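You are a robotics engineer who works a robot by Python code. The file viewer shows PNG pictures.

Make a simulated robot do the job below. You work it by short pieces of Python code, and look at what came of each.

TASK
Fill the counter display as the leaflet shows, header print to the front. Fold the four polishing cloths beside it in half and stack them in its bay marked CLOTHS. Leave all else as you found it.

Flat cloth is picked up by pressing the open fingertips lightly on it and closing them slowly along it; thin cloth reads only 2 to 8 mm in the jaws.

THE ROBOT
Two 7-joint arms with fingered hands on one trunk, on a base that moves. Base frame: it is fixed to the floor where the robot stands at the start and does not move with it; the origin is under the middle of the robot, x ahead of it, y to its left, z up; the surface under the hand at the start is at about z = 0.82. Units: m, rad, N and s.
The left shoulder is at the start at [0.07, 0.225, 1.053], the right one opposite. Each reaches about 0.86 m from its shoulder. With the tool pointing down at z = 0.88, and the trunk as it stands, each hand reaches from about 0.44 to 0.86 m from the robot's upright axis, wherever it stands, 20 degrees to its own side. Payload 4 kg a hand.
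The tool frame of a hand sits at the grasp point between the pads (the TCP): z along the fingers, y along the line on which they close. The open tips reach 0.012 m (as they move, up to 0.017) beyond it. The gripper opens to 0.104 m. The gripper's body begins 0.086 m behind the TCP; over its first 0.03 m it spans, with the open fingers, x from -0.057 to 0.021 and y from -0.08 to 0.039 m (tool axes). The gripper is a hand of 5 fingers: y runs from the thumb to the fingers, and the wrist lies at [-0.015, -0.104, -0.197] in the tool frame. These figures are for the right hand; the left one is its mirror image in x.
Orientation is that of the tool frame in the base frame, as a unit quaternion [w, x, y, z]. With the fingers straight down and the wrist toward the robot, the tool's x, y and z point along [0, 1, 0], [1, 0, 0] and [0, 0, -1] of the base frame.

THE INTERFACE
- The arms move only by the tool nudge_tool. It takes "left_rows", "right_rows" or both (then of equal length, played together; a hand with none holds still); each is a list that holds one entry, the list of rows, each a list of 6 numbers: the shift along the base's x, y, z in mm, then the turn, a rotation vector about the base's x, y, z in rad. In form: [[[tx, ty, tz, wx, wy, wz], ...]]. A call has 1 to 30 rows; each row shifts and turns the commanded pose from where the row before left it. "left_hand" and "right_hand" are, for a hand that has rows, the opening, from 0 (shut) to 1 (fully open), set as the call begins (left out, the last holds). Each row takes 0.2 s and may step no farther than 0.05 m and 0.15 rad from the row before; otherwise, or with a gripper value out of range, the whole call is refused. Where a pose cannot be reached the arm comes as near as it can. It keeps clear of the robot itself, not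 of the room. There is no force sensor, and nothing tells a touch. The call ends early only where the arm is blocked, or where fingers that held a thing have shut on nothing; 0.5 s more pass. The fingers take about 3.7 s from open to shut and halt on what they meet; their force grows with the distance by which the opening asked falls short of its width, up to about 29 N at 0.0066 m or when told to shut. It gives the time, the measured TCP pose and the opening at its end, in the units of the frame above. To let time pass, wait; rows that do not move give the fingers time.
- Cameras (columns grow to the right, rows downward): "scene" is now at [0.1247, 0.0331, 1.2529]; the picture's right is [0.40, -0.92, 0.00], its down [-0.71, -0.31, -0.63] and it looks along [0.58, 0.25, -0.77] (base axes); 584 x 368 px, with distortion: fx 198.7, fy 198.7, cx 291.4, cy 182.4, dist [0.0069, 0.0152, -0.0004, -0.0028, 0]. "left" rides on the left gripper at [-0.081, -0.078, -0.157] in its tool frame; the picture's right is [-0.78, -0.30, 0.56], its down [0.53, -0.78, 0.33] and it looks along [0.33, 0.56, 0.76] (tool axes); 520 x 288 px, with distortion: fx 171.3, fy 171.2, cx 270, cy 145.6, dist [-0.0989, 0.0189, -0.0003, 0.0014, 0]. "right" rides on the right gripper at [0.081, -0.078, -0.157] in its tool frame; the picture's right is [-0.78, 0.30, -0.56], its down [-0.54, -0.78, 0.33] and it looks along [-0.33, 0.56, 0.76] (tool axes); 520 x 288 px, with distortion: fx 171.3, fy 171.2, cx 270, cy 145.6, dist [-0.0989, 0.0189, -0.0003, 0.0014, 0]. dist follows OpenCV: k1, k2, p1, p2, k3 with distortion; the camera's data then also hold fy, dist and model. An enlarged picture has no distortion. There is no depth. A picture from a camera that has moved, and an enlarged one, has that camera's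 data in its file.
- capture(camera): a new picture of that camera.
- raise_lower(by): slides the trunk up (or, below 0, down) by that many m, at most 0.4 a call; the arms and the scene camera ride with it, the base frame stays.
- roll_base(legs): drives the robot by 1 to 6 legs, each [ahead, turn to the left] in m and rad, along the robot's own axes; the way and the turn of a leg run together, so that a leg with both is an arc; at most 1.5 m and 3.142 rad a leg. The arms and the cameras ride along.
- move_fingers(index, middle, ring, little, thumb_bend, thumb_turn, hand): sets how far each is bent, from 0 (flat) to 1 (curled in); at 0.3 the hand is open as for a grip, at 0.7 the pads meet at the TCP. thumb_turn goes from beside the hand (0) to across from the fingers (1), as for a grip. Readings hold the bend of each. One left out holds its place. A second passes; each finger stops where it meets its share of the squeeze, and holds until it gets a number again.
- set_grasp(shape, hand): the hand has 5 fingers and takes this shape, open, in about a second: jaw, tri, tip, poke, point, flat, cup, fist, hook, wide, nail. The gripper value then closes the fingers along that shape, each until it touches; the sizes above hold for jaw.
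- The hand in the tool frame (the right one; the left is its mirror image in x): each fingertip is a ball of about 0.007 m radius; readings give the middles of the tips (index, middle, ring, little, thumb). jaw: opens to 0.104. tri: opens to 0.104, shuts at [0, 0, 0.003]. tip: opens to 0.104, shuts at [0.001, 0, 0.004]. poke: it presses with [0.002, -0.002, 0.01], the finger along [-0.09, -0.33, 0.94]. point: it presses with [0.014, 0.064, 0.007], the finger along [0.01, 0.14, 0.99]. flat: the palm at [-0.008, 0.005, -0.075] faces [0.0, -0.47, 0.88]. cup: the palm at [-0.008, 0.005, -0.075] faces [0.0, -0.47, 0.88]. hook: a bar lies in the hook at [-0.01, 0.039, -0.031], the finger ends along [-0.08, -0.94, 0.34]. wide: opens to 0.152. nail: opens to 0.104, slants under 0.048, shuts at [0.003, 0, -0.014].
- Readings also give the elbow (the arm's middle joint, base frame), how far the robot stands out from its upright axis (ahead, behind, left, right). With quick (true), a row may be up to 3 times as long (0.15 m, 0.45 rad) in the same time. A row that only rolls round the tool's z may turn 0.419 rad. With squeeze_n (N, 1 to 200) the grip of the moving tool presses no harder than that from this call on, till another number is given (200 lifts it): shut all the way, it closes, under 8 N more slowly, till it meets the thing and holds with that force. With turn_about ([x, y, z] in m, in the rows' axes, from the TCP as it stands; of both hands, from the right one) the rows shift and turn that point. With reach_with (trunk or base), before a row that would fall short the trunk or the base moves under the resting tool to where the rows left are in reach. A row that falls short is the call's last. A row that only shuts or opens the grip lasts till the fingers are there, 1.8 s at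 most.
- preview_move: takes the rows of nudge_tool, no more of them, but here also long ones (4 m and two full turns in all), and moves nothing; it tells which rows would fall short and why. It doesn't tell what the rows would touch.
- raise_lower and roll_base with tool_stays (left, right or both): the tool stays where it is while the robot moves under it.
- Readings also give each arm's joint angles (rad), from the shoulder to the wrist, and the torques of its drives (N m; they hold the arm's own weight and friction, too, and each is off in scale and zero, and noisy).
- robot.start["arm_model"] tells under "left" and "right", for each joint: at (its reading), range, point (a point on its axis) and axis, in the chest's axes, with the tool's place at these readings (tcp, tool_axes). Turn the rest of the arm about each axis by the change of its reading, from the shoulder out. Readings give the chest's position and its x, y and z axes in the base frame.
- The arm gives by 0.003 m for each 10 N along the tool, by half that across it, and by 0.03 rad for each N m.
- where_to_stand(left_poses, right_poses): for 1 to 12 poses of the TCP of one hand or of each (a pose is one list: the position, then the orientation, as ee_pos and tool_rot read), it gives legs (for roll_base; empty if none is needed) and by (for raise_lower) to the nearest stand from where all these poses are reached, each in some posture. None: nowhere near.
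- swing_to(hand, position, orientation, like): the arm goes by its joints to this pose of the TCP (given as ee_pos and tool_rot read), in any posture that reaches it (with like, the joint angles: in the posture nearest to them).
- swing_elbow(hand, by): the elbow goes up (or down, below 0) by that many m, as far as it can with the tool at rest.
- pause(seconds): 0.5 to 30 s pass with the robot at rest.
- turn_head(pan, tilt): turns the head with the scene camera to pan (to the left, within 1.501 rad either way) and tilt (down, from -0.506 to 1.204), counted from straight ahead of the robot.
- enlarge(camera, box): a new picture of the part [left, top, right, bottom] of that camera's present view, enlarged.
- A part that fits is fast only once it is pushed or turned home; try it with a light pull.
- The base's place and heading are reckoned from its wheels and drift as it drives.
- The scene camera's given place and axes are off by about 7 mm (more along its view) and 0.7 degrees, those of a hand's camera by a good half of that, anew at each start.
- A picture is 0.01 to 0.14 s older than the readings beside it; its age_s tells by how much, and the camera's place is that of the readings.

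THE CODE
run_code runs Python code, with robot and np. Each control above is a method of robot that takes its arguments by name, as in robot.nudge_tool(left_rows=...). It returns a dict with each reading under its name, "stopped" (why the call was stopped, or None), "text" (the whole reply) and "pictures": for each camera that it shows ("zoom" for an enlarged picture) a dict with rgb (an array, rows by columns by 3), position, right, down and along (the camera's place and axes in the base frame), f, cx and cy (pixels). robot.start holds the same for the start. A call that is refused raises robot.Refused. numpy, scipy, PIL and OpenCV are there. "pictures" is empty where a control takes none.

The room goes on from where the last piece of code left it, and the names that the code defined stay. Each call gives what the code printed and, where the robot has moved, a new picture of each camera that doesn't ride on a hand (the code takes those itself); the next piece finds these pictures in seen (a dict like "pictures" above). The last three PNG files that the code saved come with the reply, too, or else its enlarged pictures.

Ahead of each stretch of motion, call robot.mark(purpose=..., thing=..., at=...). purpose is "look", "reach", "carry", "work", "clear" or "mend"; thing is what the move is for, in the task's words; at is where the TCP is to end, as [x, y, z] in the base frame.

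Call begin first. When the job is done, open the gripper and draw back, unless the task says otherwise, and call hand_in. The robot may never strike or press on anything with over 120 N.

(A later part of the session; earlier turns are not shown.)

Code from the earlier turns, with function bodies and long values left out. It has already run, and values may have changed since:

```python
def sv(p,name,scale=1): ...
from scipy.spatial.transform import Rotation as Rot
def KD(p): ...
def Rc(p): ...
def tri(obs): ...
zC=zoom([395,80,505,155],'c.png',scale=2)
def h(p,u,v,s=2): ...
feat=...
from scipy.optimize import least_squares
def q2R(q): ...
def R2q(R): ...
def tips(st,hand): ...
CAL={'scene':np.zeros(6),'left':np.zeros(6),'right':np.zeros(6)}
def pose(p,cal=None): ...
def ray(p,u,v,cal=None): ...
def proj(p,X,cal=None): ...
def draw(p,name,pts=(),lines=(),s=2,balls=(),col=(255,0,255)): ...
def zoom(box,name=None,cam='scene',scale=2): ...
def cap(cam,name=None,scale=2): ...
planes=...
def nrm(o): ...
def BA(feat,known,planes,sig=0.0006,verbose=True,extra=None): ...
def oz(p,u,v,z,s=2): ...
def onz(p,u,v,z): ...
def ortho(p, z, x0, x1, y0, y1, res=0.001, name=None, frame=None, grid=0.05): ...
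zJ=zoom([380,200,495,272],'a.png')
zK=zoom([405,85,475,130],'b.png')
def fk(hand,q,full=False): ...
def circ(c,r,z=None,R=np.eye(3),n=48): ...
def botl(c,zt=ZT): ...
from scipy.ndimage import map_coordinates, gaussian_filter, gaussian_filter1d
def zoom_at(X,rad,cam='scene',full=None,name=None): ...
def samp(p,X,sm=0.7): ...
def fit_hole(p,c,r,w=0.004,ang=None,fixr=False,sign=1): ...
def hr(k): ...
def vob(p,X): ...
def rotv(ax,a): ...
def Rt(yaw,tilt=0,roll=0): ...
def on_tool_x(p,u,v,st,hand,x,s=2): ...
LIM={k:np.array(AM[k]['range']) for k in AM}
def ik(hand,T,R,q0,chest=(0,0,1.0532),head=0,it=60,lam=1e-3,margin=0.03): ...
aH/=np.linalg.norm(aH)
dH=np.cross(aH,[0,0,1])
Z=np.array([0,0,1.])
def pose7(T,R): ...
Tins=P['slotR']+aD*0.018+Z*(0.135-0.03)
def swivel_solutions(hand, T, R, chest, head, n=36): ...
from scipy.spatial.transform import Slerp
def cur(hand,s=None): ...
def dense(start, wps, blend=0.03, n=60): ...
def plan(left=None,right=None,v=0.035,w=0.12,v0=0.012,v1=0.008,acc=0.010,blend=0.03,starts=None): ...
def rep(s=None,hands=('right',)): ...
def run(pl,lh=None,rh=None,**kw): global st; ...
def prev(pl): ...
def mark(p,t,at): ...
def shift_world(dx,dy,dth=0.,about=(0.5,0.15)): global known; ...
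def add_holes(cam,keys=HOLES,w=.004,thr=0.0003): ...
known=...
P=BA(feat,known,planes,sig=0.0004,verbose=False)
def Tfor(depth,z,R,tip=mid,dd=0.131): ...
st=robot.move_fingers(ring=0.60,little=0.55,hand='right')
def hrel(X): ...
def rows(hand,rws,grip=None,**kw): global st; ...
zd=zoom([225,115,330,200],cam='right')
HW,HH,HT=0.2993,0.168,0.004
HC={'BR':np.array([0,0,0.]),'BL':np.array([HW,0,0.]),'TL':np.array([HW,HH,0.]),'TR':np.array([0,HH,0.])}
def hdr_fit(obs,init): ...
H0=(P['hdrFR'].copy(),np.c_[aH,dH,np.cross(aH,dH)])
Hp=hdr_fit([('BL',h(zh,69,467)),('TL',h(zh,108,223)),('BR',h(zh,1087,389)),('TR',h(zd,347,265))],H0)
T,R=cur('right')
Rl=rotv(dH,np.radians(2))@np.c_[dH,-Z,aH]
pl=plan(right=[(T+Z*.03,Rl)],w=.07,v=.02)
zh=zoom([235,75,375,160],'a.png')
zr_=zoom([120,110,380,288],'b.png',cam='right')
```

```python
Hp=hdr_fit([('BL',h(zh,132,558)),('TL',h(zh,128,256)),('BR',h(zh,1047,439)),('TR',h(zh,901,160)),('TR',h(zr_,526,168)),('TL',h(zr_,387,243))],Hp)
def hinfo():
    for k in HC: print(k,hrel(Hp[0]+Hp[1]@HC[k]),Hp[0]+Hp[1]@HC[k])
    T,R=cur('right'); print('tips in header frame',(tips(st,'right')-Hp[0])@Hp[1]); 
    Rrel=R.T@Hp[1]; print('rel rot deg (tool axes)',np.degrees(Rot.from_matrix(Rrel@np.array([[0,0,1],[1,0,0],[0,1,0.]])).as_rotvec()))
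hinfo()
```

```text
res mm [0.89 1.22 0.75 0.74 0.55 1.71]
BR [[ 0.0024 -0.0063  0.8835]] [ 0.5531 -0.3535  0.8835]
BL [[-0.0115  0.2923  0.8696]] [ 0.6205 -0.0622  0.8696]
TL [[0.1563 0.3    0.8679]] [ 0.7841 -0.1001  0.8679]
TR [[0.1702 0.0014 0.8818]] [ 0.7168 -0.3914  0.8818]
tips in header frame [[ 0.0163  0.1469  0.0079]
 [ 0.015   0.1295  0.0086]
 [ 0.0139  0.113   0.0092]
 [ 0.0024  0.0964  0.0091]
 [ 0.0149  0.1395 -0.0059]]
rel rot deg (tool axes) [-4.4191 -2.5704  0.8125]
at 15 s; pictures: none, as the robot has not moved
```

```python
def nullscan(hand,T,R,q0,chest,head=0,steps=60):
    out=[]
    q,e,pts=ik(hand,T,R,q0,chest,head)
    if e>1e-3: print('ik fail',e,np.round(q,2)); return out
    for sg in(1,-1):
        qq=q.copy();nprev=None;L=[]
        for i in range(steps):
            t,r,p_,axs=fk(hand,qq,True); J=np.r_[np.cross(axs,t-p_).T,axs.T]; n=np.linalg.svd(J)[2][-1]
            if nprev is None: n*=sg*np.sign(n[2])
            elif n@nprev<0: n=-n
            nprev=n; qn=qq+0.12*n
            if (qn<LIM[hand][:,0]+.03).any() or (qn>LIM[hand][:,1]-.03).any(): break
            qq,e,pp=ik(hand,T,R,qn,chest,head)
            if e>1e-3: break
            L.append((qq.copy(),pp))
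        out=(out+[(q,pts)]+L) if sg==1 else (L[::-1]+out)
    return out
aD=P['slotL']-P['slotR']; aD[2]=0; aD/=np.linalg.norm(aD); dD=np.cross(aD,Z)
Rins=np.c_[Z,dD,aD]; Tins=P['slotR']+aD*0.013+Z*(0.140-0.03)
ch=np.array(st['chest position'])
T,R=cur('right')
pl=plan(right=[(T+Z*.11,R),(T+Z*.22-dH*.03+aH*.06,Slerp([0,1],Rot.from_matrix([R,Rins]))(.75).as_matrix()),(Tins+Z*.13-aD*.12,Rins),(Tins+Z*.06,Rins)],blend=.06)
q=np.array(st['right_joint angles'])
for T_,R_ in list(zip(pl['right']['T'],pl['right']['R']))[::2]:
    q,e,pts=ik('right',T_,R_,q,ch); print(np.round(T_,3),np.round(q,2),round(e,4),np.round(pts[3],2))
prev(pl)
for dz in(0,.1,.2):
    print('trunk',dz)
    for qq,pp in nullscan('right',Tins,Rins,q,ch+Z*dz)[::3]: print('  ',np.round(qq,2),np.round(pp[3],3),np.round(pp[5],3))
```

```text
[ 0.692 -0.373  0.878] [ 0.95  0.96 -0.64  0.97  2.01 -1.56  1.71] 0.0001 [ 0.32 -0.49  0.95]
[ 0.692 -0.373  0.921] [ 1.02  0.98 -0.64  1.    2.01 -1.61  1.79] 0.0002 [ 0.32 -0.49  0.97]
[ 0.691 -0.367  0.987] [ 1.14  0.99 -0.63  1.04  2.   -1.67  1.91] 0.0001 [ 0.33 -0.49  0.99]
[ 0.689 -0.358  1.01 ] [ 1.08  1.06 -0.58  1.22  1.99 -1.5   1.84] 0.0001 [ 0.31 -0.51  0.99]
[ 0.687 -0.347  1.033] [ 1.    1.12 -0.52  1.39  1.96 -1.32  1.76] 0.0001 [ 0.29 -0.52  0.99]
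[ 0.684 -0.333  1.054] [ 0.93  1.16 -0.47  1.53  1.92 -1.14  1.67] 0.0001 [ 0.27 -0.52  0.98]
[ 0.681 -0.318  1.073] [ 0.85  1.2  -0.41  1.65  1.88 -0.95  1.58] 0.0001 [ 0.26 -0.53  0.98]
[ 0.677 -0.299  1.087] [ 0.77  1.21 -0.37  1.77  1.81 -0.75  1.49] 0.0001 [ 0.25 -0.53  0.98]
[ 0.663 -0.234  1.099] [ 0.83  1.19 -0.47  1.96  1.51 -0.62  1.75] 0.0 [ 0.26 -0.53  0.98]
[ 0.648 -0.166  1.1  ] [ 0.87  1.08 -0.54  2.11  1.08 -0.62  2.06] 0.0 [ 0.29 -0.51  0.96]
[ 0.634 -0.099  1.1  ] [ 0.88  0.89 -0.59  2.21  0.7  -0.75  2.23] 0.0 [ 0.33 -0.47  0.93]
[ 0.637 -0.034  1.082] [ 0.87  0.67 -0.68  2.2   0.43 -0.84  2.26] 0.0 [ 0.36 -0.42  0.89]
[0.654 0.021 1.05 ] [ 0.83  0.49 -0.77  2.1   0.24 -0.83  2.26] 0.0 [ 0.38 -0.37  0.86]
[0.664 0.049 1.032] [ 0.82  0.4  -0.8   2.03  0.15 -0.81  2.26] 0.0001 [ 0.39 -0.34  0.85]
every row is in reach
right fingertips at the last pose, as now bent (base frame): [[0.669, 0.052, 1.039], [0.669, 0.05, 1.023], [0.669, 0.048, 1.006], [0.664, 0.037, 0.99], [0.657, 0.056, 1.033]]
trunk 0
   [ 1.07  0.6  -1.29  1.99 -0.23 -0.72  2.93] [ 0.402 -0.395  0.921] [ 0.501 -0.103  0.957]
   [ 0.9   0.54 -1.1   1.99 -0.14 -0.69  2.69] [ 0.385 -0.381  0.881] [ 0.501 -0.103  0.957]
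   [ 0.76  0.47 -0.93  1.99 -0.04 -0.68  2.45] [ 0.367 -0.359  0.843] [ 0.501 -0.103  0.957]
   [ 0.63  0.36 -0.77  1.99  0.06 -0.68  2.19] [ 0.348 -0.33   0.81 ] [ 0.501 -0.103  0.957]
   [ 0.53  0.24 -0.62  1.99  0.17 -0.7   1.92] [ 0.328 -0.293  0.783] [ 0.501 -0.103  0.957]
   [ 0.44  0.1  -0.48  1.99  0.26 -0.74  1.66] [ 0.307 -0.248  0.763] [ 0.501 -0.103  0.957]
   [ 0.36 -0.07 -0.35  1.99  0.34 -0.79  1.39] [ 0.286 -0.196  0.754] [ 0.501 -0.103  0.957]
   [ 0.31 -0.25 -0.22  1.99  0.39 -0.87  1.13] [ 0.266 -0.138  0.757] [ 0.501 -0.103  0.957]
trunk 0.1
   [ 0.71  0.52 -1.14  1.84 -0.52 -0.53  2.92] [ 0.35  -0.374  0.936] [ 0.501 -0.103  0.957]
   [ 0.59  0.46 -0.97  1.84 -0.4  -0.47  2.67] [ 0.329 -0.357  0.908] [ 0.501 -0.103  0.957]
   [ 0.49  0.39 -0.84  1.84 -0.24 -0.43  2.41] [ 0.309 -0.336  0.886] [ 0.501 -0.103  0.957]
   [ 0.41  0.31 -0.72  1.84 -0.07 -0.41  2.13] [ 0.291 -0.314  0.868] [ 0.501 -0.103  0.957]
   [ 0.34  0.23 -0.62  1.84  0.1  -0.41  1.86] [ 0.275 -0.289  0.854] [ 0.501 -0.103  0.957]
   [ 0.28  0.14 -0.52  1.84  0.28 -0.44  1.58] [ 0.259 -0.261  0.844] [ 0.501 -0.103  0.957]
   [ 0.23  0.03 -0.41  1.84  0.43 -0.48  1.3 ] [ 0.243 -0.227  0.836] [ 0.501 -0.103  0.957]
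   [ 0.18 -0.11 -0.3   1.84  0.56 -0.55  1.03] [ 0.227 -0.184  0.835] [ 0.501 -0.103  0.957]
   [ 0.14 -0.27 -0.16  1.84  0.65 -0.66  0.77] [ 0.214 -0.134  0.843] [ 0.501 -0.103  0.957]
trunk 0.2
   [ 0.37  0.33 -0.84  1.6  -0.9  -0.21  2.96] [ 0.278 -0.319  0.963] [ 0.501 -0.103  0.957]
   [ 0.32  0.29 -0.76  1.6  -0.7  -0.16  2.69] [ 0.265 -0.305  0.954] [ 0.501 -0.103  0.957]
   [ 0.29  0.25 -0.71  1.6  -0.48 -0.13  2.42] [ 0.257 -0.296  0.949] [ 0.501 -0.103  0.957]
   [ 0.27  0.23 -0.67  1.6  -0.24 -0.12  2.15] [ 0.252 -0.288  0.945] [ 0.501 -0.103  0.957]
   [ 0.25  0.2  -0.63  1.6  -0.   -0.11  1.88] [ 0.247 -0.281  0.942] [ 0.501 -0.103  0.957]
   [ 0.23  0.18 -0.6   1.6   0.23 -0.12  1.62] [ 0.242 -0.273  0.94 ] [ 0.501 -0.103  0.957]
   [ 0.21  0.15 -0.56  1.6   0.47 -0.13  1.35] [ 0.237 -0.265  0.937] [ 0.501 -0.103  0.957]
   [ 0.19  0.12 -0.51  1.6   0.69 -0.15  1.08] [ 0.23  -0.253  0.934] [ 0.501 -0.103  0.957]
   [ 0.16  0.06 -0.44  1.6   0.9  -0.2   0.8 ] [ 0.221 -0.236  0.931] [ 0.501 -0.103  0.957]
   [ 0.12 -0.04 -0.33  1.6   1.05 -0.3   0.54] [ 0.209 -0.204  0.929] [ 0.501 -0.103  0.957]
   [ 0.08 -0.2  -0.17  1.6   1.1  -0.45  0.32] [ 0.196 -0.156  0.934] [ 0.501 -0.103  0.957]
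at 15 s; pictures: scene
```

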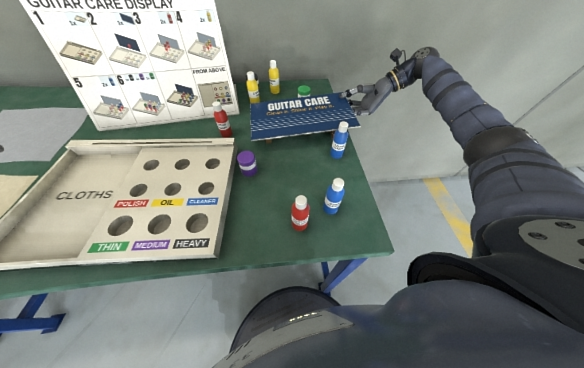

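```python
ZT=0.821
OBJ={'red1':P['redcap'].copy(),'blue1':P['bluecap'].copy(),'purple':P['purple'].copy()}
for k,(p,u,v,z) in dict(red2=(zJ,430,196,.926),blue2=(zJ,970,315,.926),yel1=(zK,472,176,.926),yel2=(zK,980,146,.926),green=(zC,925,516,.878),black=(zK,424,238,.878)).items():
    OBJ[k]=oz(p,u,v,z)+[.001,-.0006,0]
for k in OBJ: print(k,OBJ[k])
def segd(p,a,b):
    t=np.clip((p-a)@(b-a)/((b-a)@(b-a)),0,1); return np.linalg.norm(p-a-t*(b-a))
def clearance(pts,T,R,skip=(),hand='right'):
    sg=1 if hand=='right' else -1
    caps=[(pts[1],pts[3],.06),(pts[3],pts[5],.052),(pts[5],T+R@np.array([-.015*sg,-.045,-.12]),.045)]
    best=(9,None)
    for k,o in OBJ.items():
        if k in skip: continue
        r=.02 if k in('purple','green','black') else .012
        for z in np.linspace(ZT,o[2]-r*.5,5):
            for i,(a,b,rr) in enumerate(caps):
                d=segd(np.r_[o[:2],z],a,b)-rr-r*.7
                if d<best[0]: best=(round(d,3),k,i)
    return best
for dz in(.25,.3,.33,.36,.39):
    print('trunk',dz)
    for qq,pp in nullscan('right',Tins,Rins,q,ch+Z*dz)[::6]: print('  ',np.round(qq,2),np.round(pp[3],3),clearance(pp,Tins,Rins))
dz=.34
Ts=T+Z*dz
pl=plan(right=[(Ts-Z*.07-dH*.03+aH*.10,Slerp([0,1],Rot.from_matrix([R,Rins]))(.85).as_matrix()),(Tins+Z*.13-aD*.10,Rins),(Tins+Z*.06,Rins),(Tins,Rins)],blend=.06,starts={'right':(Ts,R)})
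q=np.array(st['right_joint angles'])
for T_,R_ in list(zip(pl['right']['T'],pl['right']['R'])):
    q,e,pts=ik('right',T_,R_,q,ch+Z*dz); print(np.round(T_,3),np.round(q,2),round(e,4),np.round(pts[3],2),clearance(pts,T_,R_))
```

```text
red1 [ 0.7245 -0.004   0.9265]
blue1 [ 0.5312 -0.2784  0.9264]
purple [ 0.5617 -0.0329  0.8782]
red2 [ 0.3731 -0.1012  0.926 ]
blue2 [ 0.3837 -0.1831  0.926 ]
yel1 [ 0.8513 -0.1282  0.926 ]
yel2 [ 0.9014 -0.2183  0.926 ]
green [ 0.7871 -0.2856  0.878 ]
black [ 0.9297 -0.1443  0.878 ]
trunk 0.25
   [ 1.34  0.18 -2.49  1.44  2.34  1.2   1.08] [ 0.465 -0.274  1.214] (np.float64(0.033), 'purple', 2)
   [ 1.08  0.39 -2.03  1.44  2.08  0.93  0.85] [ 0.423 -0.333  1.15 ] (np.float64(0.033), 'purple', 2)
   [ 0.77  0.45 -1.53  1.44  1.86  0.64  0.67] [ 0.363 -0.351  1.084] (np.float64(0.033), 'purple', 2)
   [ 0.45  0.37 -1.04  1.44  1.62  0.32  0.56] [ 0.297 -0.327  1.026] (np.float64(0.014), 'blue2', 1)
   [ 0.28  0.23 -0.73  1.44  1.17  0.09  0.76] [ 0.254 -0.287  0.996] (np.float64(-0.006), 'blue2', 1)
   [ 0.24  0.19 -0.66  1.44  0.63  0.05  1.23] [ 0.245 -0.275  0.991] (np.float64(-0.008), 'blue2', 1)
   [ 0.23  0.17 -0.63  1.44  0.11  0.04  1.73] [ 0.241 -0.27   0.989] (np.float64(-0.009), 'blue2', 1)
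   [ 0.22  0.15 -0.6   1.44 -0.41  0.04  2.23] [ 0.238 -0.265  0.988] (np.float64(-0.009), 'blue2', 1)
   [ 0.2   0.13 -0.56  1.44 -0.93  0.07  2.71] [ 0.233 -0.257  0.985] (np.float64(-0.009), 'blue2', 1)
trunk 0.3
   [ 1.22  0.12 -2.53  1.25  2.3   1.21  1.17] [ 0.454 -0.253  1.225] (np.float64(0.033), 'purple', 2)
   [ 1.    0.31 -2.06  1.25  1.98  0.95  0.98] [ 0.414 -0.309  1.173] (np.float64(0.033), 'purple', 2)
   [ 0.72  0.37 -1.56  1.25  1.66  0.67  0.88] [ 0.358 -0.327  1.117] (np.float64(0.033), 'purple', 2)
   [ 0.46  0.32 -1.11  1.25  1.26  0.41  0.94] [ 0.301 -0.311  1.072] (np.float64(0.03), 'blue2', 1)
   [ 0.32  0.22 -0.82  1.25  0.73  0.26  1.24] [ 0.265 -0.283  1.049] (np.float64(0.018), 'blue2', 1)
   [ 0.25  0.15 -0.66  1.25  0.18  0.21  1.66] [ 0.247 -0.261  1.04 ] (np.float64(0.013), 'blue2', 1)
   [ 0.2   0.08 -0.53  1.25 -0.37  0.22  2.1 ] [ 0.233 -0.24   1.034] (np.float64(0.013), 'blue2', 1)
   [ 0.15 -0.03 -0.36  1.25 -0.92  0.29  2.5 ] [ 0.218 -0.208  1.031] (np.float64(0.016), 'blue2', 1)
   [ 0.1  -0.24 -0.05  1.25 -1.44  0.51  2.72] [ 0.204 -0.145  1.038] (np.float64(0.011), 'red2', 1)
trunk 0.33
   [ 1.13  0.09 -2.53  1.11  2.27  1.19  1.22] [ 0.442 -0.243  1.228] (np.float64(0.033), 'purple', 2)
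   [ 0.93  0.26 -2.05  1.11  1.9   0.95  1.07] [ 0.405 -0.293  1.183] (np.float64(0.033), 'purple', 2)
   [ 0.68  0.32 -1.56  1.11  1.53  0.69  1.01] [ 0.352 -0.309  1.136] (np.float64(0.033), 'purple', 2)
   [ 0.46  0.27 -1.12  1.11  1.07  0.47  1.13] [ 0.302 -0.295  1.098] (np.float64(0.033), 'purple', 2)
   [ 0.32  0.18 -0.82  1.11  0.53  0.34  1.42] [ 0.268 -0.269  1.078] (np.float64(0.029), 'blue2', 1)
   [ 0.25  0.09 -0.61  1.11 -0.03  0.31  1.81] [ 0.247 -0.243  1.068] (np.float64(0.026), 'blue2', 1)
   [ 0.19 -0.02 -0.41  1.11 -0.59  0.35  2.19] [ 0.23  -0.212  1.063] (np.float64(0.027), 'blue2', 1)
   [ 0.14 -0.18 -0.12  1.11 -1.13  0.49  2.48] [ 0.217 -0.163  1.066] (np.float64(0.023), 'red2', 1)
trunk 0.36
   [ 1.03  0.05 -2.53  0.94  2.22  1.16  1.29] [ 0.426 -0.23   1.23 ] (np.float64(0.033), 'purple', 2)
   [ 0.86  0.2  -2.04  0.94  1.82  0.95  1.17] [ 0.392 -0.273  1.193] (np.float64(0.033), 'purple', 2)
   [ 0.65  0.25 -1.55  0.94  1.39  0.72  1.16] [ 0.347 -0.286  1.155] (np.float64(0.033), 'purple', 2)
   [ 0.46  0.2  -1.13  0.94  0.9   0.54  1.29] [ 0.303 -0.274  1.125] (np.float64(0.033), 'purple', 2)
   [ 0.33  0.12 -0.8   0.94  0.36  0.44  1.57] [ 0.272 -0.25   1.107] (np.float64(0.033), 'purple', 2)
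   [ 0.25  0.01 -0.52  0.94 -0.21  0.43  1.9 ] [ 0.251 -0.22   1.099] (np.float64(0.033), 'purple', 2)
   [ 0.2  -0.12 -0.23  0.94 -0.77  0.51  2.2 ] [ 0.235 -0.181  1.097] (np.float64(0.033), 'purple', 2)
   [ 0.19 -0.3   0.15  0.94 -1.29  0.68  2.38] [ 0.231 -0.129  1.108] (np.float64(0.033), 'purple', 2)
trunk 0.39
   [ 0.91  0.   -2.52  0.73  2.16  1.12  1.37] [ 0.402 -0.215  1.23 ] (np.float64(0.033), 'purple', 2)
   [ 0.78  0.12 -2.02  0.73  1.71  0.95  1.3 ] [ 0.376 -0.246  1.203] (np.float64(0.033), 'purple', 2)
   [ 0.61  0.15 -1.54  0.73  1.24  0.77  1.32] [ 0.34  -0.256  1.175] (np.float64(0.033), 'purple', 2)
   [ 0.46  0.11 -1.1   0.73  0.72  0.63  1.46] [ 0.306 -0.245  1.153] (np.float64(0.033), 'purple', 2)
   [ 0.36  0.03 -0.73  0.73  0.17  0.57  1.68] [ 0.28  -0.223  1.14 ] (np.float64(0.033), 'purple', 2)
   [ 0.29 -0.08 -0.38  0.73 -0.39  0.59  1.94] [ 0.262 -0.192  1.135] (np.float64(0.033), 'purple', 2)
   [ 0.26 -0.22  0.01  0.73 -0.94  0.68  2.14] [ 0.254 -0.154  1.138] (np.float64(0.033), 'purple', 2)
[ 0.692 -0.373  1.218] [ 0.95  0.96 -0.64  0.97  2.01 -1.56  1.71] 0.0001 [ 0.32 -0.49  1.29] (np.float64(0.36), 'blue1', 2)
[ 0.692 -0.369  1.215] [ 0.91  0.97 -0.62  1.02  2.01 -1.5   1.69] 0.0001 [ 0.31 -0.49  1.29] (np.float64(0.354), 'blue1', 2)
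[ 0.692 -0.362  1.21 ] [ 0.84  1.   -0.6   1.11  2.01 -1.4   1.64] 0.0001 [ 0.3  -0.5   1.28] (np.float64(0.343), 'blue1', 2)
[ 0.692 -0.353  1.204] [ 0.77  1.02 -0.57  1.2   2.01 -1.28  1.58] 0.0001 [ 0.29 -0.5   1.27] (np.float64(0.33), 'blue1', 2)
[ 0.691 -0.344  1.198] [ 0.69  1.04 -0.54  1.29  2.   -1.16  1.51] 0.0001 [ 0.28 -0.5   1.27] (np.float64(0.316), 'blue1', 2)
[ 0.691 -0.334  1.192] [ 0.61  1.05 -0.51  1.36  2.   -1.04  1.44] 0.0001 [ 0.26 -0.51  1.26] (np.float64(0.302), 'blue1', 2)
[ 0.691 -0.325  1.185] [ 0.54  1.05 -0.48  1.42  1.98 -0.92  1.35] 0.0001 [ 0.25 -0.51  1.25] (np.float64(0.287), 'blue1', 2)
[ 0.691 -0.316  1.179] [ 0.47  1.04 -0.45  1.47  1.97 -0.81  1.26] 0.0001 [ 0.25 -0.5   1.25] (np.float64(0.272), 'blue1', 2)
[ 0.691 -0.307  1.173] [ 0.4   1.01 -0.41  1.51  1.96 -0.72  1.16] 0.0001 [ 0.24 -0.5   1.23] (np.float64(0.258), 'blue1', 2)
[ 0.69  -0.297  1.168] [ 0.34  0.98 -0.37  1.54  1.95 -0.63  1.04] 0.0002 [ 0.23 -0.49  1.22] (np.float64(0.244), 'blue1', 2)
[ 0.689 -0.287  1.162] [ 0.29  0.93 -0.33  1.56  1.95 -0.57  0.9 ] 0.0 [ 0.23 -0.49  1.2 ] (np.float64(0.23), 'blue1', 2)
[ 0.688 -0.278  1.158] [ 0.24  0.86 -0.27  1.57  1.96 -0.52  0.74] 0.0001 [ 0.22 -0.47  1.19] (np.float64(0.216), 'blue1', 2)
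[ 0.687 -0.268  1.153] [ 0.19  0.78 -0.21  1.57  1.97 -0.51  0.57] 0.0001 [ 0.22 -0.45  1.16] (np.float64(0.203), 'blue1', 2)
[ 0.681 -0.237  1.142] [ 0.17  0.73 -0.24  1.61  1.93 -0.44  0.53] 0.0 [ 0.21 -0.44  1.15] (np.float64(0.181), 'blue1', 2)
[ 0.673 -0.205  1.135] [ 0.15  0.69 -0.28  1.66  1.87 -0.36  0.52] 0.0002 [ 0.21 -0.43  1.14] (np.float64(0.163), 'blue1', 2)
[ 0.665 -0.172  1.128] [ 0.14  0.65 -0.34  1.7   1.81 -0.28  0.52] 0.0001 [ 0.21 -0.42  1.13] (np.float64(0.15), 'blue1', 2)
[ 0.656 -0.14   1.121] [ 0.13  0.62 -0.41  1.73  1.74 -0.19  0.53] 0.0002 [ 0.21 -0.41  1.13] (np.float64(0.14), 'blue1', 1)
[ 0.648 -0.107  1.115] [ 0.14  0.59 -0.5   1.75  1.64 -0.1   0.56] 0.0002 [ 0.21 -0.4   1.12] (np.float64(0.132), 'blue1', 1)
[ 0.64  -0.074  1.107] [ 0.13  0.51 -0.52  1.74  1.47 -0.07  0.63] 0.0002 [ 0.21 -0.38  1.11] (np.float64(0.129), 'blue1', 1)
[ 0.639 -0.042  1.094] [ 0.17  0.47 -0.63  1.7   1.45  0.02  0.61] 0.0002 [ 0.22 -0.37  1.1 ] (np.float64(0.115), 'blue2', 1)
[ 0.643 -0.013  1.078] [ 0.23  0.43 -0.73  1.62  1.41  0.1   0.64] 0.0002 [ 0.23 -0.35  1.1 ] (np.float64(0.098), 'blue2', 1)
[0.652 0.014 1.058] [ 0.31  0.39 -0.85  1.5   1.34  0.2   0.73] 0.0002 [ 0.26 -0.34  1.1 ] (np.float64(0.085), 'blue2', 1)
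[0.661 0.04  1.037] [ 0.38  0.33 -0.96  1.37  1.27  0.29  0.83] 0.0002 [ 0.28 -0.32  1.1 ] (np.float64(0.075), 'blue2', 1)
[0.664 0.049 1.007] [ 0.45  0.3  -1.09  1.22  1.19  0.4   0.99] 0.0001 [ 0.3  -0.31  1.11] (np.float64(0.062), 'blue2', 1)
[0.664 0.049 0.985] [ 0.48  0.28 -1.16  1.12  1.14  0.48  1.09] 0.0001 [ 0.31 -0.3   1.11] (np.float64(0.046), 'purple', 2)
[0.664 0.049 0.972] [ 0.49  0.26 -1.2   1.06  1.11  0.52  1.15] 0.0001 [ 0.31 -0.29  1.11] (np.float64(0.033), 'purple', 2)
at 15 s; pictures: none, as the robot has not moved
```

```python
mark('carry','header',Tins+Z*.06)
st=robot.raise_lower(by=0.35); rep(hands=('left','right')); print(st['right_fingertips'])
S=cap('scene'); T,R=cur('right'); zh=zoom_at([T,T+aH*.29,T-dH*.14,T-dH*.14+aH*.29],.02,full=S,name='a.png')
TL_park=np.array([0.62,0.52,1.02]); RL_park=Rt(-35)
pl=plan(right=[(T-Z*.07-dH*.03+aH*.10,Slerp([0,1],Rot.from_matrix([R,Rins]))(.85).as_matrix()),(Tins+Z*.14-aD*.09,Rins),(Tins+Z*.075,Rins)],left=[(TL_park,RL_park)],blend=.06,v=.03,w=.11)
print(len(pl['right']['rows'])); prev(pl)
```

```text
left tcp [0.5683 0.3607 1.3265] w 0.1037 elbow [0.265, 0.529, 1.34] q [0.92, 1.196, -0.356, 2.047, 1.22, -1.681, 0.576]
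right tcp [ 0.6921 -0.3734  1.2273] w 0.0 elbow [0.322, -0.489, 1.301] q [0.96, 0.96, -0.656, 0.967, 2.018, -1.559, 1.71]
t 20.0 stopped None chest [0.0814, -0.0002, 1.4027] base [0.0797, 0.0037, 0.002]
[[0.0058, 0.0027, 0.0025], [-0.0108, 0.0054, 0.0028], [-0.0285, 0.0044, 0.0004], [-0.0431, 0.003, -0.0117], [-0.0003, -0.0093, 0.0035]]
26
every row is in reach
left fingertips at the last pose, as now bent (base frame): [[0.664, 0.481, 1.018], [0.675, 0.495, 1.017], [0.685, 0.508, 1.021], [0.692, 0.522, 1.04], [0.572, 0.553, 1.019]]
right fingertips at the last pose, as now bent (base frame): [[0.668, 0.051, 1.054], [0.67, 0.051, 1.037], [0.669, 0.048, 1.02], [0.663, 0.037, 1.005], [0.656, 0.055, 1.048]]
at 20 s; pictures: scene, a.png
```

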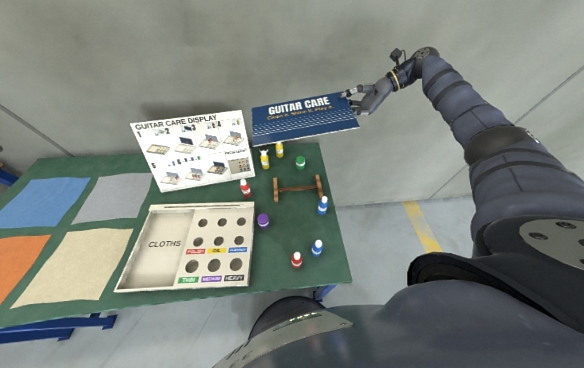

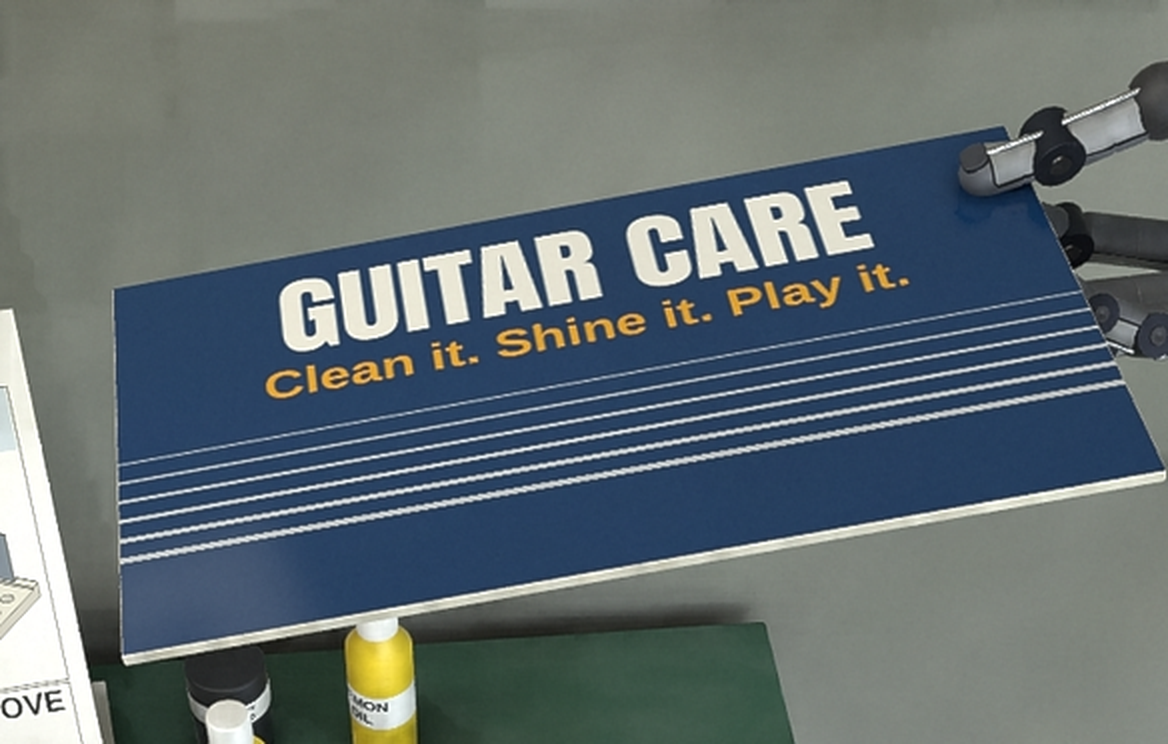

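```python
SH=S
zcl=zoom([0,150,175,315],'b.png'); zrt=zoom([230,130,350,280],'c.png')
for k,o in add_holes('scene').items(): feat[k].append(o)
pl=plan(right=[(T-Z*.06-dH*.03+aH*.10,Slerp([0,1],Rot.from_matrix([R,Rins]))(.85).as_matrix()),(Tins+Z*.145-aD*.03,Rins)],left=[(TL_park,RL_park)],blend=.08,v=.03,w=.11)
run(pl); rep(hands=('left','right')); print(st['right_fingertips'])
S=cap('scene'); T,R=cur('right'); zh=zoom_at([T+Z*.03,T+aD*.29+Z*.03,P['slotL'],P['slotR']],.02,full=S,name='a.png')
```

```text
scene pol_b [0.7 0.2] 17.95 0.08 True
scene oil_b [0.6 0.2] 17.95 0.08 True
scene cle_b [0.4 0. ] 17.93 0.1 True
scene pol_f [0.7 0.2] 17.95 0.06 True
scene oil_f [0.7 0.1] 17.97 0.05 True
scene cle_f [0.4 0.1] 17.93 0.1 True
scene thin [0.4 0.2] 21.92 0.07 True
scene med [0.5 0.4] 21.9 0.1 True
scene heavy [0.3 0.2] 21.92 0.1 True
left rows 24 err mm [ 0.5 -1.   0. ] deg [ 0.    0.   -0.23]
right rows 24 err mm [0.5 0.6 0.9] deg [ 0.12 -0.31  0.19]
left tcp [0.6205 0.519  1.02  ] w 0.1037 elbow [0.247, 0.504, 1.253] q [0.463, 1.028, -0.363, 1.094, 1.606, -1.086, -1.002]
right tcp [0.6549 0.0216 1.118 ] w 0.0 elbow [0.219, -0.279, 1.084] q [0.161, 0.194, -0.506, 1.646, 0.876, -0.143, 0.948]
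t 25.3 stopped None chest [0.0813, 0.0002, 1.4027] base [0.0797, 0.0037, 0.002]
[[0.0062, 0.0045, 0.0042], [-0.0108, 0.0054, 0.0028], [-0.0267, 0.0051, -0.0003], [-0.0431, 0.003, -0.0117], [-0.0003, -0.0093, 0.0035]]
at 25 s; pictures: scene, b.png, c.png, a.png
```

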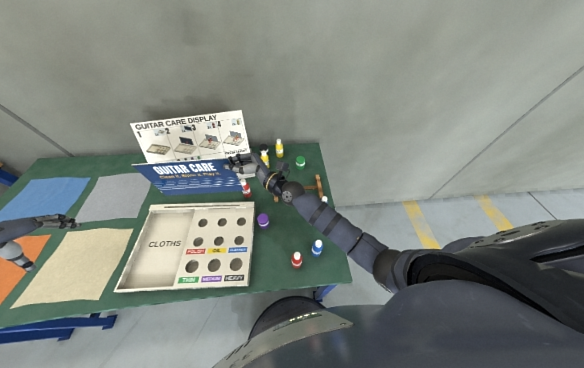

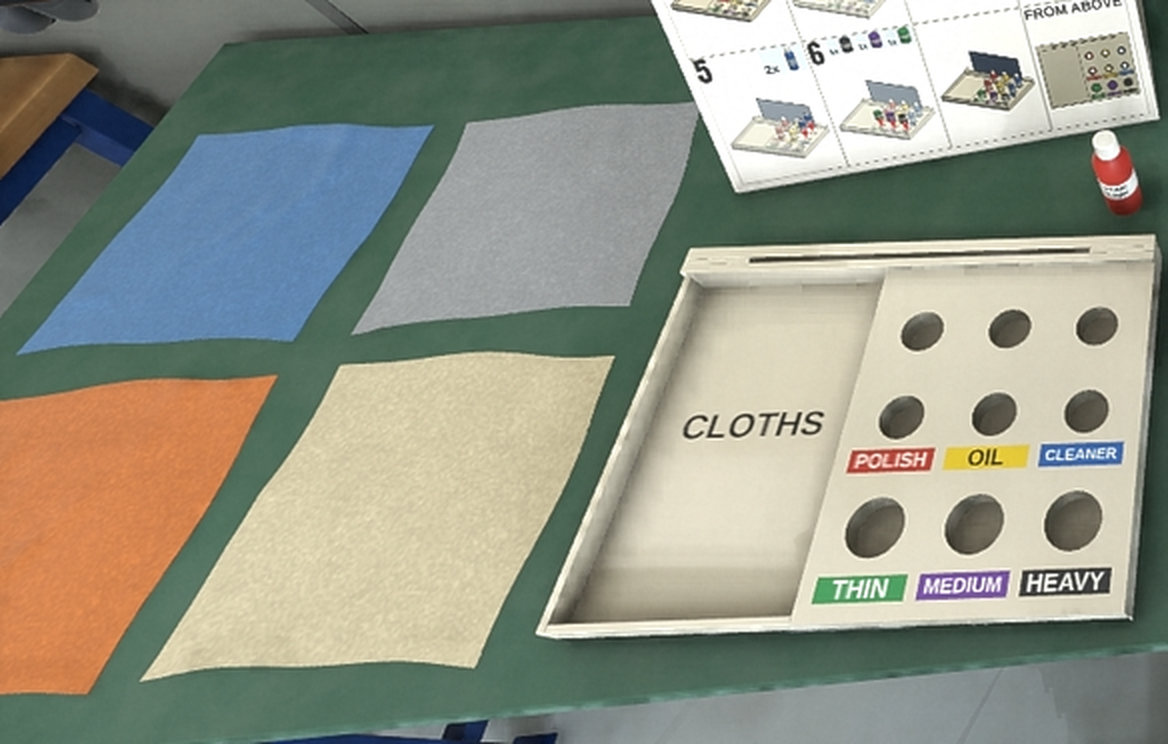

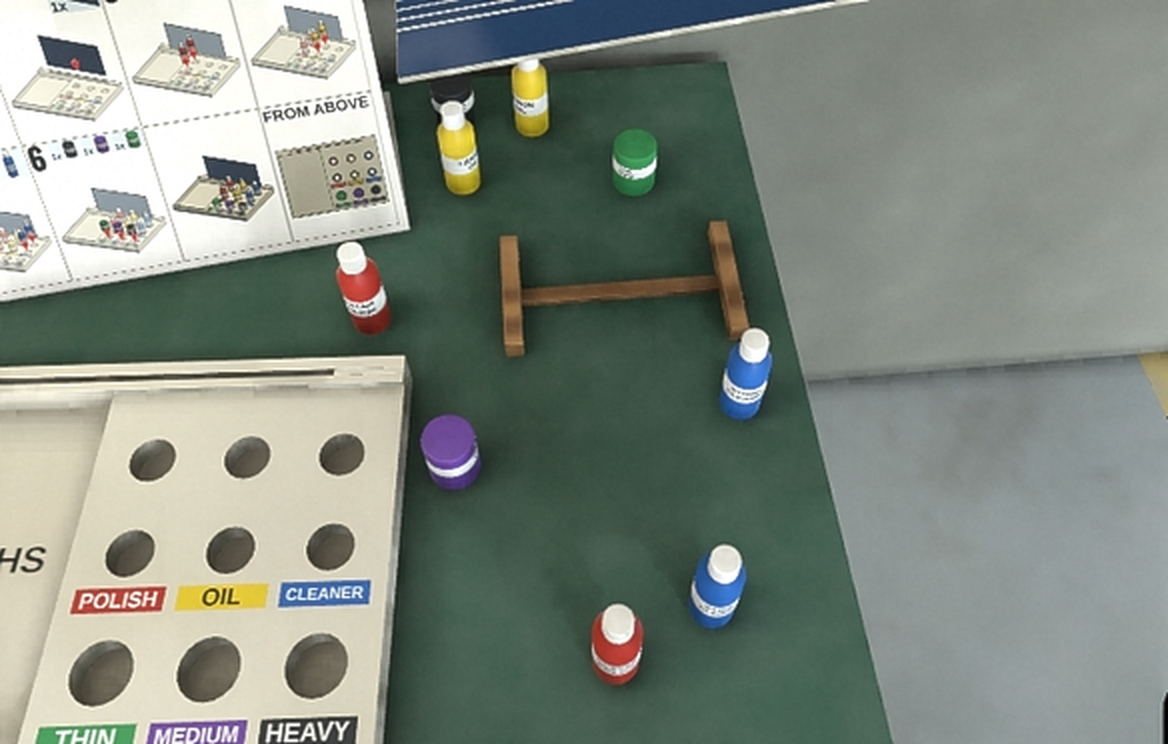

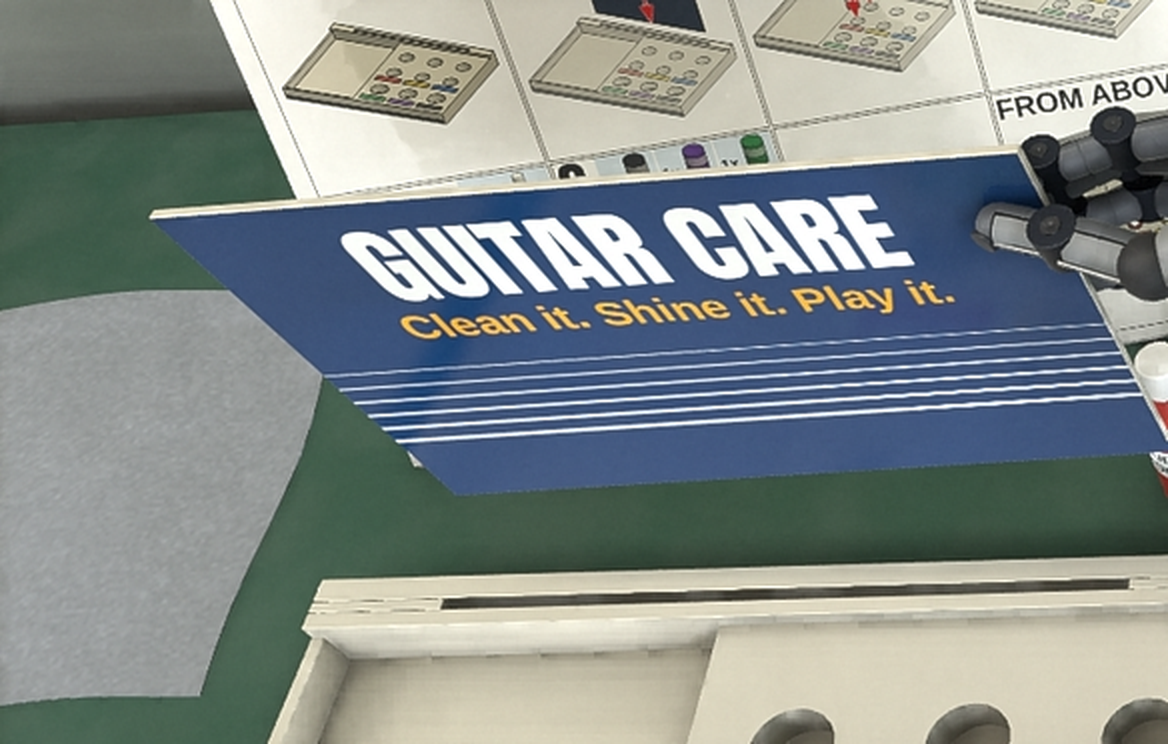

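```python
zh0=zh
Lf=cap('left','a.png'); Rf=cap('right','b.png')
zl=zoom_at([T+Z*.03,T+aD*.29+Z*.03,P['slotL'],P['slotR']],.02,'left',Lf,name='c.png')
```

```text
at 25 s; pictures: a.png, b.png, c.png
```

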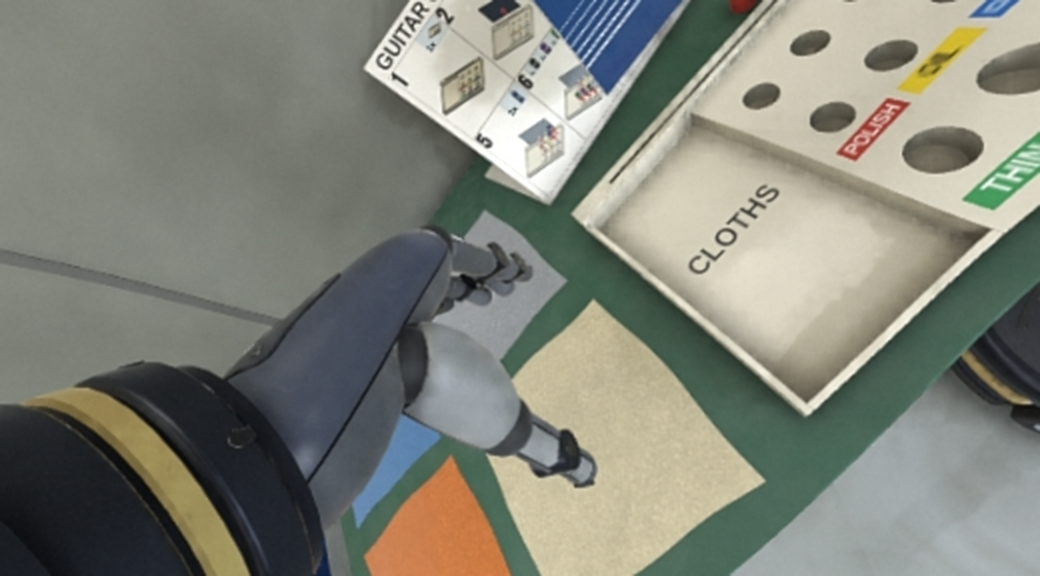

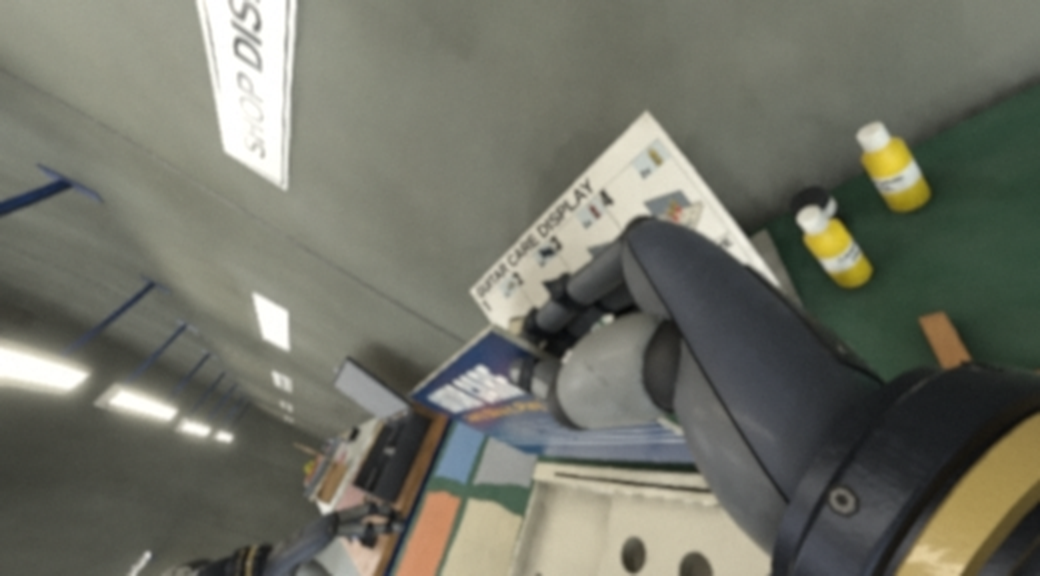

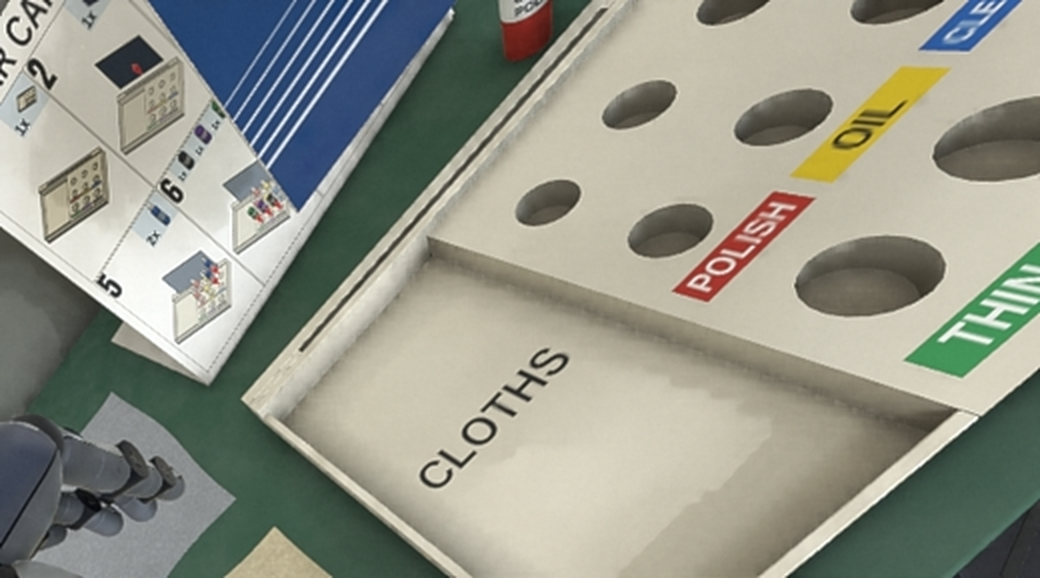

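```python
for cam in('left','right'):
    for k,o in add_holes(cam).items(): feat[k].append(o)
feat['slotL']+= [h(zh0,443,604.5),h(zl,301,350)]; feat['slotR']+=[h(zh0,1129,584),h(zl,604,9)]
P=BA(feat,known,planes,sig=0.0004,verbose=False); print(CAL)
for k in('slotL','slotR','oil_b','hdrBR'): print(k,P[k],tri(feat[k])[1])
aD=P['slotL']-P['slotR']; aD[2]=0; aD/=np.linalg.norm(aD); dD=np.cross(aD,Z); print(np.linalg.norm(P['slotL']-P['slotR']))
def srel(X): X=np.atleast_2d(X)-P['slotR']; return np.c_[X@dD,X@aD,X[:,2]]*1000
def hloop(Hp): return [Hp[0]+Hp[1]@HC[k] for k in('BR','BL','TL','TR','BR')]
def edge_pts(p,A,B,nrm_,w,t0=.03,t1=.97,n=40):
    t=np.linspace(t0,t1,n); s=np.linspace(-w,w,61)
    X=(A+(B-A)*t[:,None])[:,None,:]+nrm_*s[None,:,None]; I=samp(p,X)
    bl=I[...,2]-I[...,1]
    out=[]
    for i in range(n):
        if np.isnan(bl[i]).any(): continue
        a=np.median(bl[i,:8]); b=np.median(bl[i,-8:])
        if a-b<12 or a<14: continue
        g=np.linalg.norm(np.gradient(gaussian_filter1d(I[i],1.5,axis=0),axis=0),axis=1)
        below=np.nonzero(bl[i]<(a+b)/2)[0]
        if not len(below) or below[0]<3: continue
        k=below[0]; f=(bl[i,k-1]-(a+b)/2)/(bl[i,k-1]-bl[i,k]); out.append(X[i,k-1]+f*(X[i,k]-X[i,k-1]))
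    return np.array(out)
EDG={'bot':('BR','BL',[0,-1,0]),'left':('BL','TL',[1,0,0]),'top':('TL','TR',[0,1,0]),'right':('TR','BR',[-1,0,0])}
def hdr_edges(views,Hp,w=(.008,.004,.003),verbose=True):
    for ww in w:
        ob=[]
        for p,edges in views:
            for e in edges:
                t0,t1=.03,.97
                if not isinstance(e,str): e,t0,t1=e
                a,b,nn=EDG[e]; E=edge_pts(p,Hp[0]+Hp[1]@HC[a],Hp[0]+Hp[1]@HC[b],Hp[1]@np.array(nn,float),ww*(2 if p['cam']=='right' else 1),t0,t1)
                if len(E)<3: continue
                o=pose(p)[0]; D=(E-o); D/=np.linalg.norm(D,axis=1)[:,None]; ob.append((p['cam'],e,o,D,np.linalg.norm(E-o,axis=1)))
        def parts(x):
            R=Rot.from_rotvec(x[3:]).as_matrix()@Hp[1]; t=Hp[0]+x[:3]; r=[]
            for cam,e,o,D,L in ob:
                a,b,_=EDG[e]; n=np.cross(t+R@HC[a]-o,t+R@HC[b]-o); n/=np.linalg.norm(n); r.append(D@n*L*1000)
            return r
        s=least_squares(lambda x:np.r_[np.concatenate(parts(x)),x[:3]*20,x[3:]*3],np.zeros(6),x_scale=.01,loss='cauchy',f_scale=.4)
        rs=parts(s.x); Hp=(Hp[0]+s.x[:3],Rot.from_rotvec(s.x[3:]).as_matrix()@Hp[1])
    if verbose: print([(o[0],o[1],len(r),round(float(np.median(r)),2),round(float(np.median(abs(r-np.median(r)))),2)) for o,r in zip(ob,rs)])
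    return Hp
def hinfo():
    for k in HC: print(k,'d,a,z mm',srel(Hp[0]+Hp[1]@(HC[k]+[0,0,HT/2]))[0].round(1))
    T,R=cur('right'); print('tips in header frame',((tips(st,'right')-Hp[0])@Hp[1]*1000).round(1).tolist()); 
    Rrel=R.T@Hp[1]; print('rel rot deg (tool axes)',np.degrees(Rot.from_matrix(Rrel@np.array([[0,0,1],[1,0,0],[0,1,0.]])).as_rotvec()))
T,R=cur('right')
Hp=(T+R@np.array([-.14,-.002,-.012]),R@np.array([[0,0,1],[1,0,0],[0,1,0.]]).T)
Hp=hdr_fit([('BL',h(zh0,456,495)),('TL',h(zh0,150,219)),('TR',h(zh0,1020,153)),('BL',h(zl,298,212))],Hp)
def hviews():
    S=cap('scene');Rf=cap('right');Lf=cap('left'); L=hloop(Hp)
    return zoom_at(L+[P['slotL'],P['slotR']],.012,full=S),zoom_at(L[1:4]+[(L[0]+L[1])/2,P['slotL']],.006,'right',Rf),zoom_at([L[1],L[0],P['slotL'],P['slotR']],.02,'left',Lf)
zs,zr_,zl=hviews()
Hp=hdr_edges([(zs,['bot','left','top',('right',.45,.97)]),(zr_,[('bot',.45,.97),'left','top']),(zl,['bot','left'])],Hp); hinfo()
for p,n in((zs,'a.png'),(zr_,'b.png'),(zl,'c.png')): draw(p,n,lines=[hloop(Hp),[P['slotL'],P['slotR']]])
```

```text
left pol_b [-0.9  0.9] 17.97 0.06 True
left oil_b [-0.8  0.9] 17.98 0.1 True
left pol_f [-1.1  0.8] 17.98 0.07 True
left oil_f [-0.9  0.8] 17.99 0.05 True
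left thin [-1.2  0.7] 21.98 0.06 True
{'scene': array([-0.0091,  0.0055,  0.0132, -0.0014,  0.0071,  0.0122]), 'left': array([ 0.0031, -0.0008,  0.0044, -0.002 , -0.0033, -0.0026]), 'right': array([0.0012, 0.0014, 0.0117, 0.0004, 0.002 , 0.0067])}
slotL [0.7595 0.3231 0.8612] [0.0004, 0.0009, 0.0001, 0.0004, 0.0003, 0.0004]
slotR [0.6611 0.0373 0.861 ] [0.0002, 0.0002, 0.0006, 0.0003, 0.0005, 0.0003]
oil_b [0.6141 0.1186 0.8536] [0.0, 0.0, 0.0005, 0.0003, 0.0001, 0.0002, 0.0002, 0.0003, 0.0002, 0.0002]
hdrBR [ 0.7147 -0.3931  0.8431] [0.0003, 0.0007, 0.0011, 0.0004]
0.3022905452820907
res mm [0.22 0.26 0.09 0.08]
[('scene', 'bot', 40, 0.13, 0.02), ('scene', 'left', 40, 0.1, 0.06), ('scene', 'top', 40, -0.21, 0.06), ('scene', 'right', 39, 0.17, 0.06), ('right', 'bot', 15, -0.4, 0.15), ('right', 'left', 22, -0.23, 0.04), ('right', 'top', 40, 0.45, 0.13), ('left', 'bot', 16, 0.02, 0.03), ('left', 'left', 19, 0.25, 0.14)]
BR d,a,z mm [ -7.6 -44.1 120.1]
BL d,a,z mm [  3.  253.3  87.5]
TL d,a,z mm [  8.3 271.4 254.5]
TR d,a,z mm [ -2.4 -25.9 287. ]
tips in header frame [[16.0, 146.0, 8.2], [16.6, 129.0, 9.7], [15.3, 112.8, 10.0], [5.7, 95.2, 8.9], [15.5, 138.9, -5.4]]
rel rot deg (tool axes) [-2.2939 -6.4413  1.9364]
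at 25 s; pictures: a.png, b.png, c.png
```

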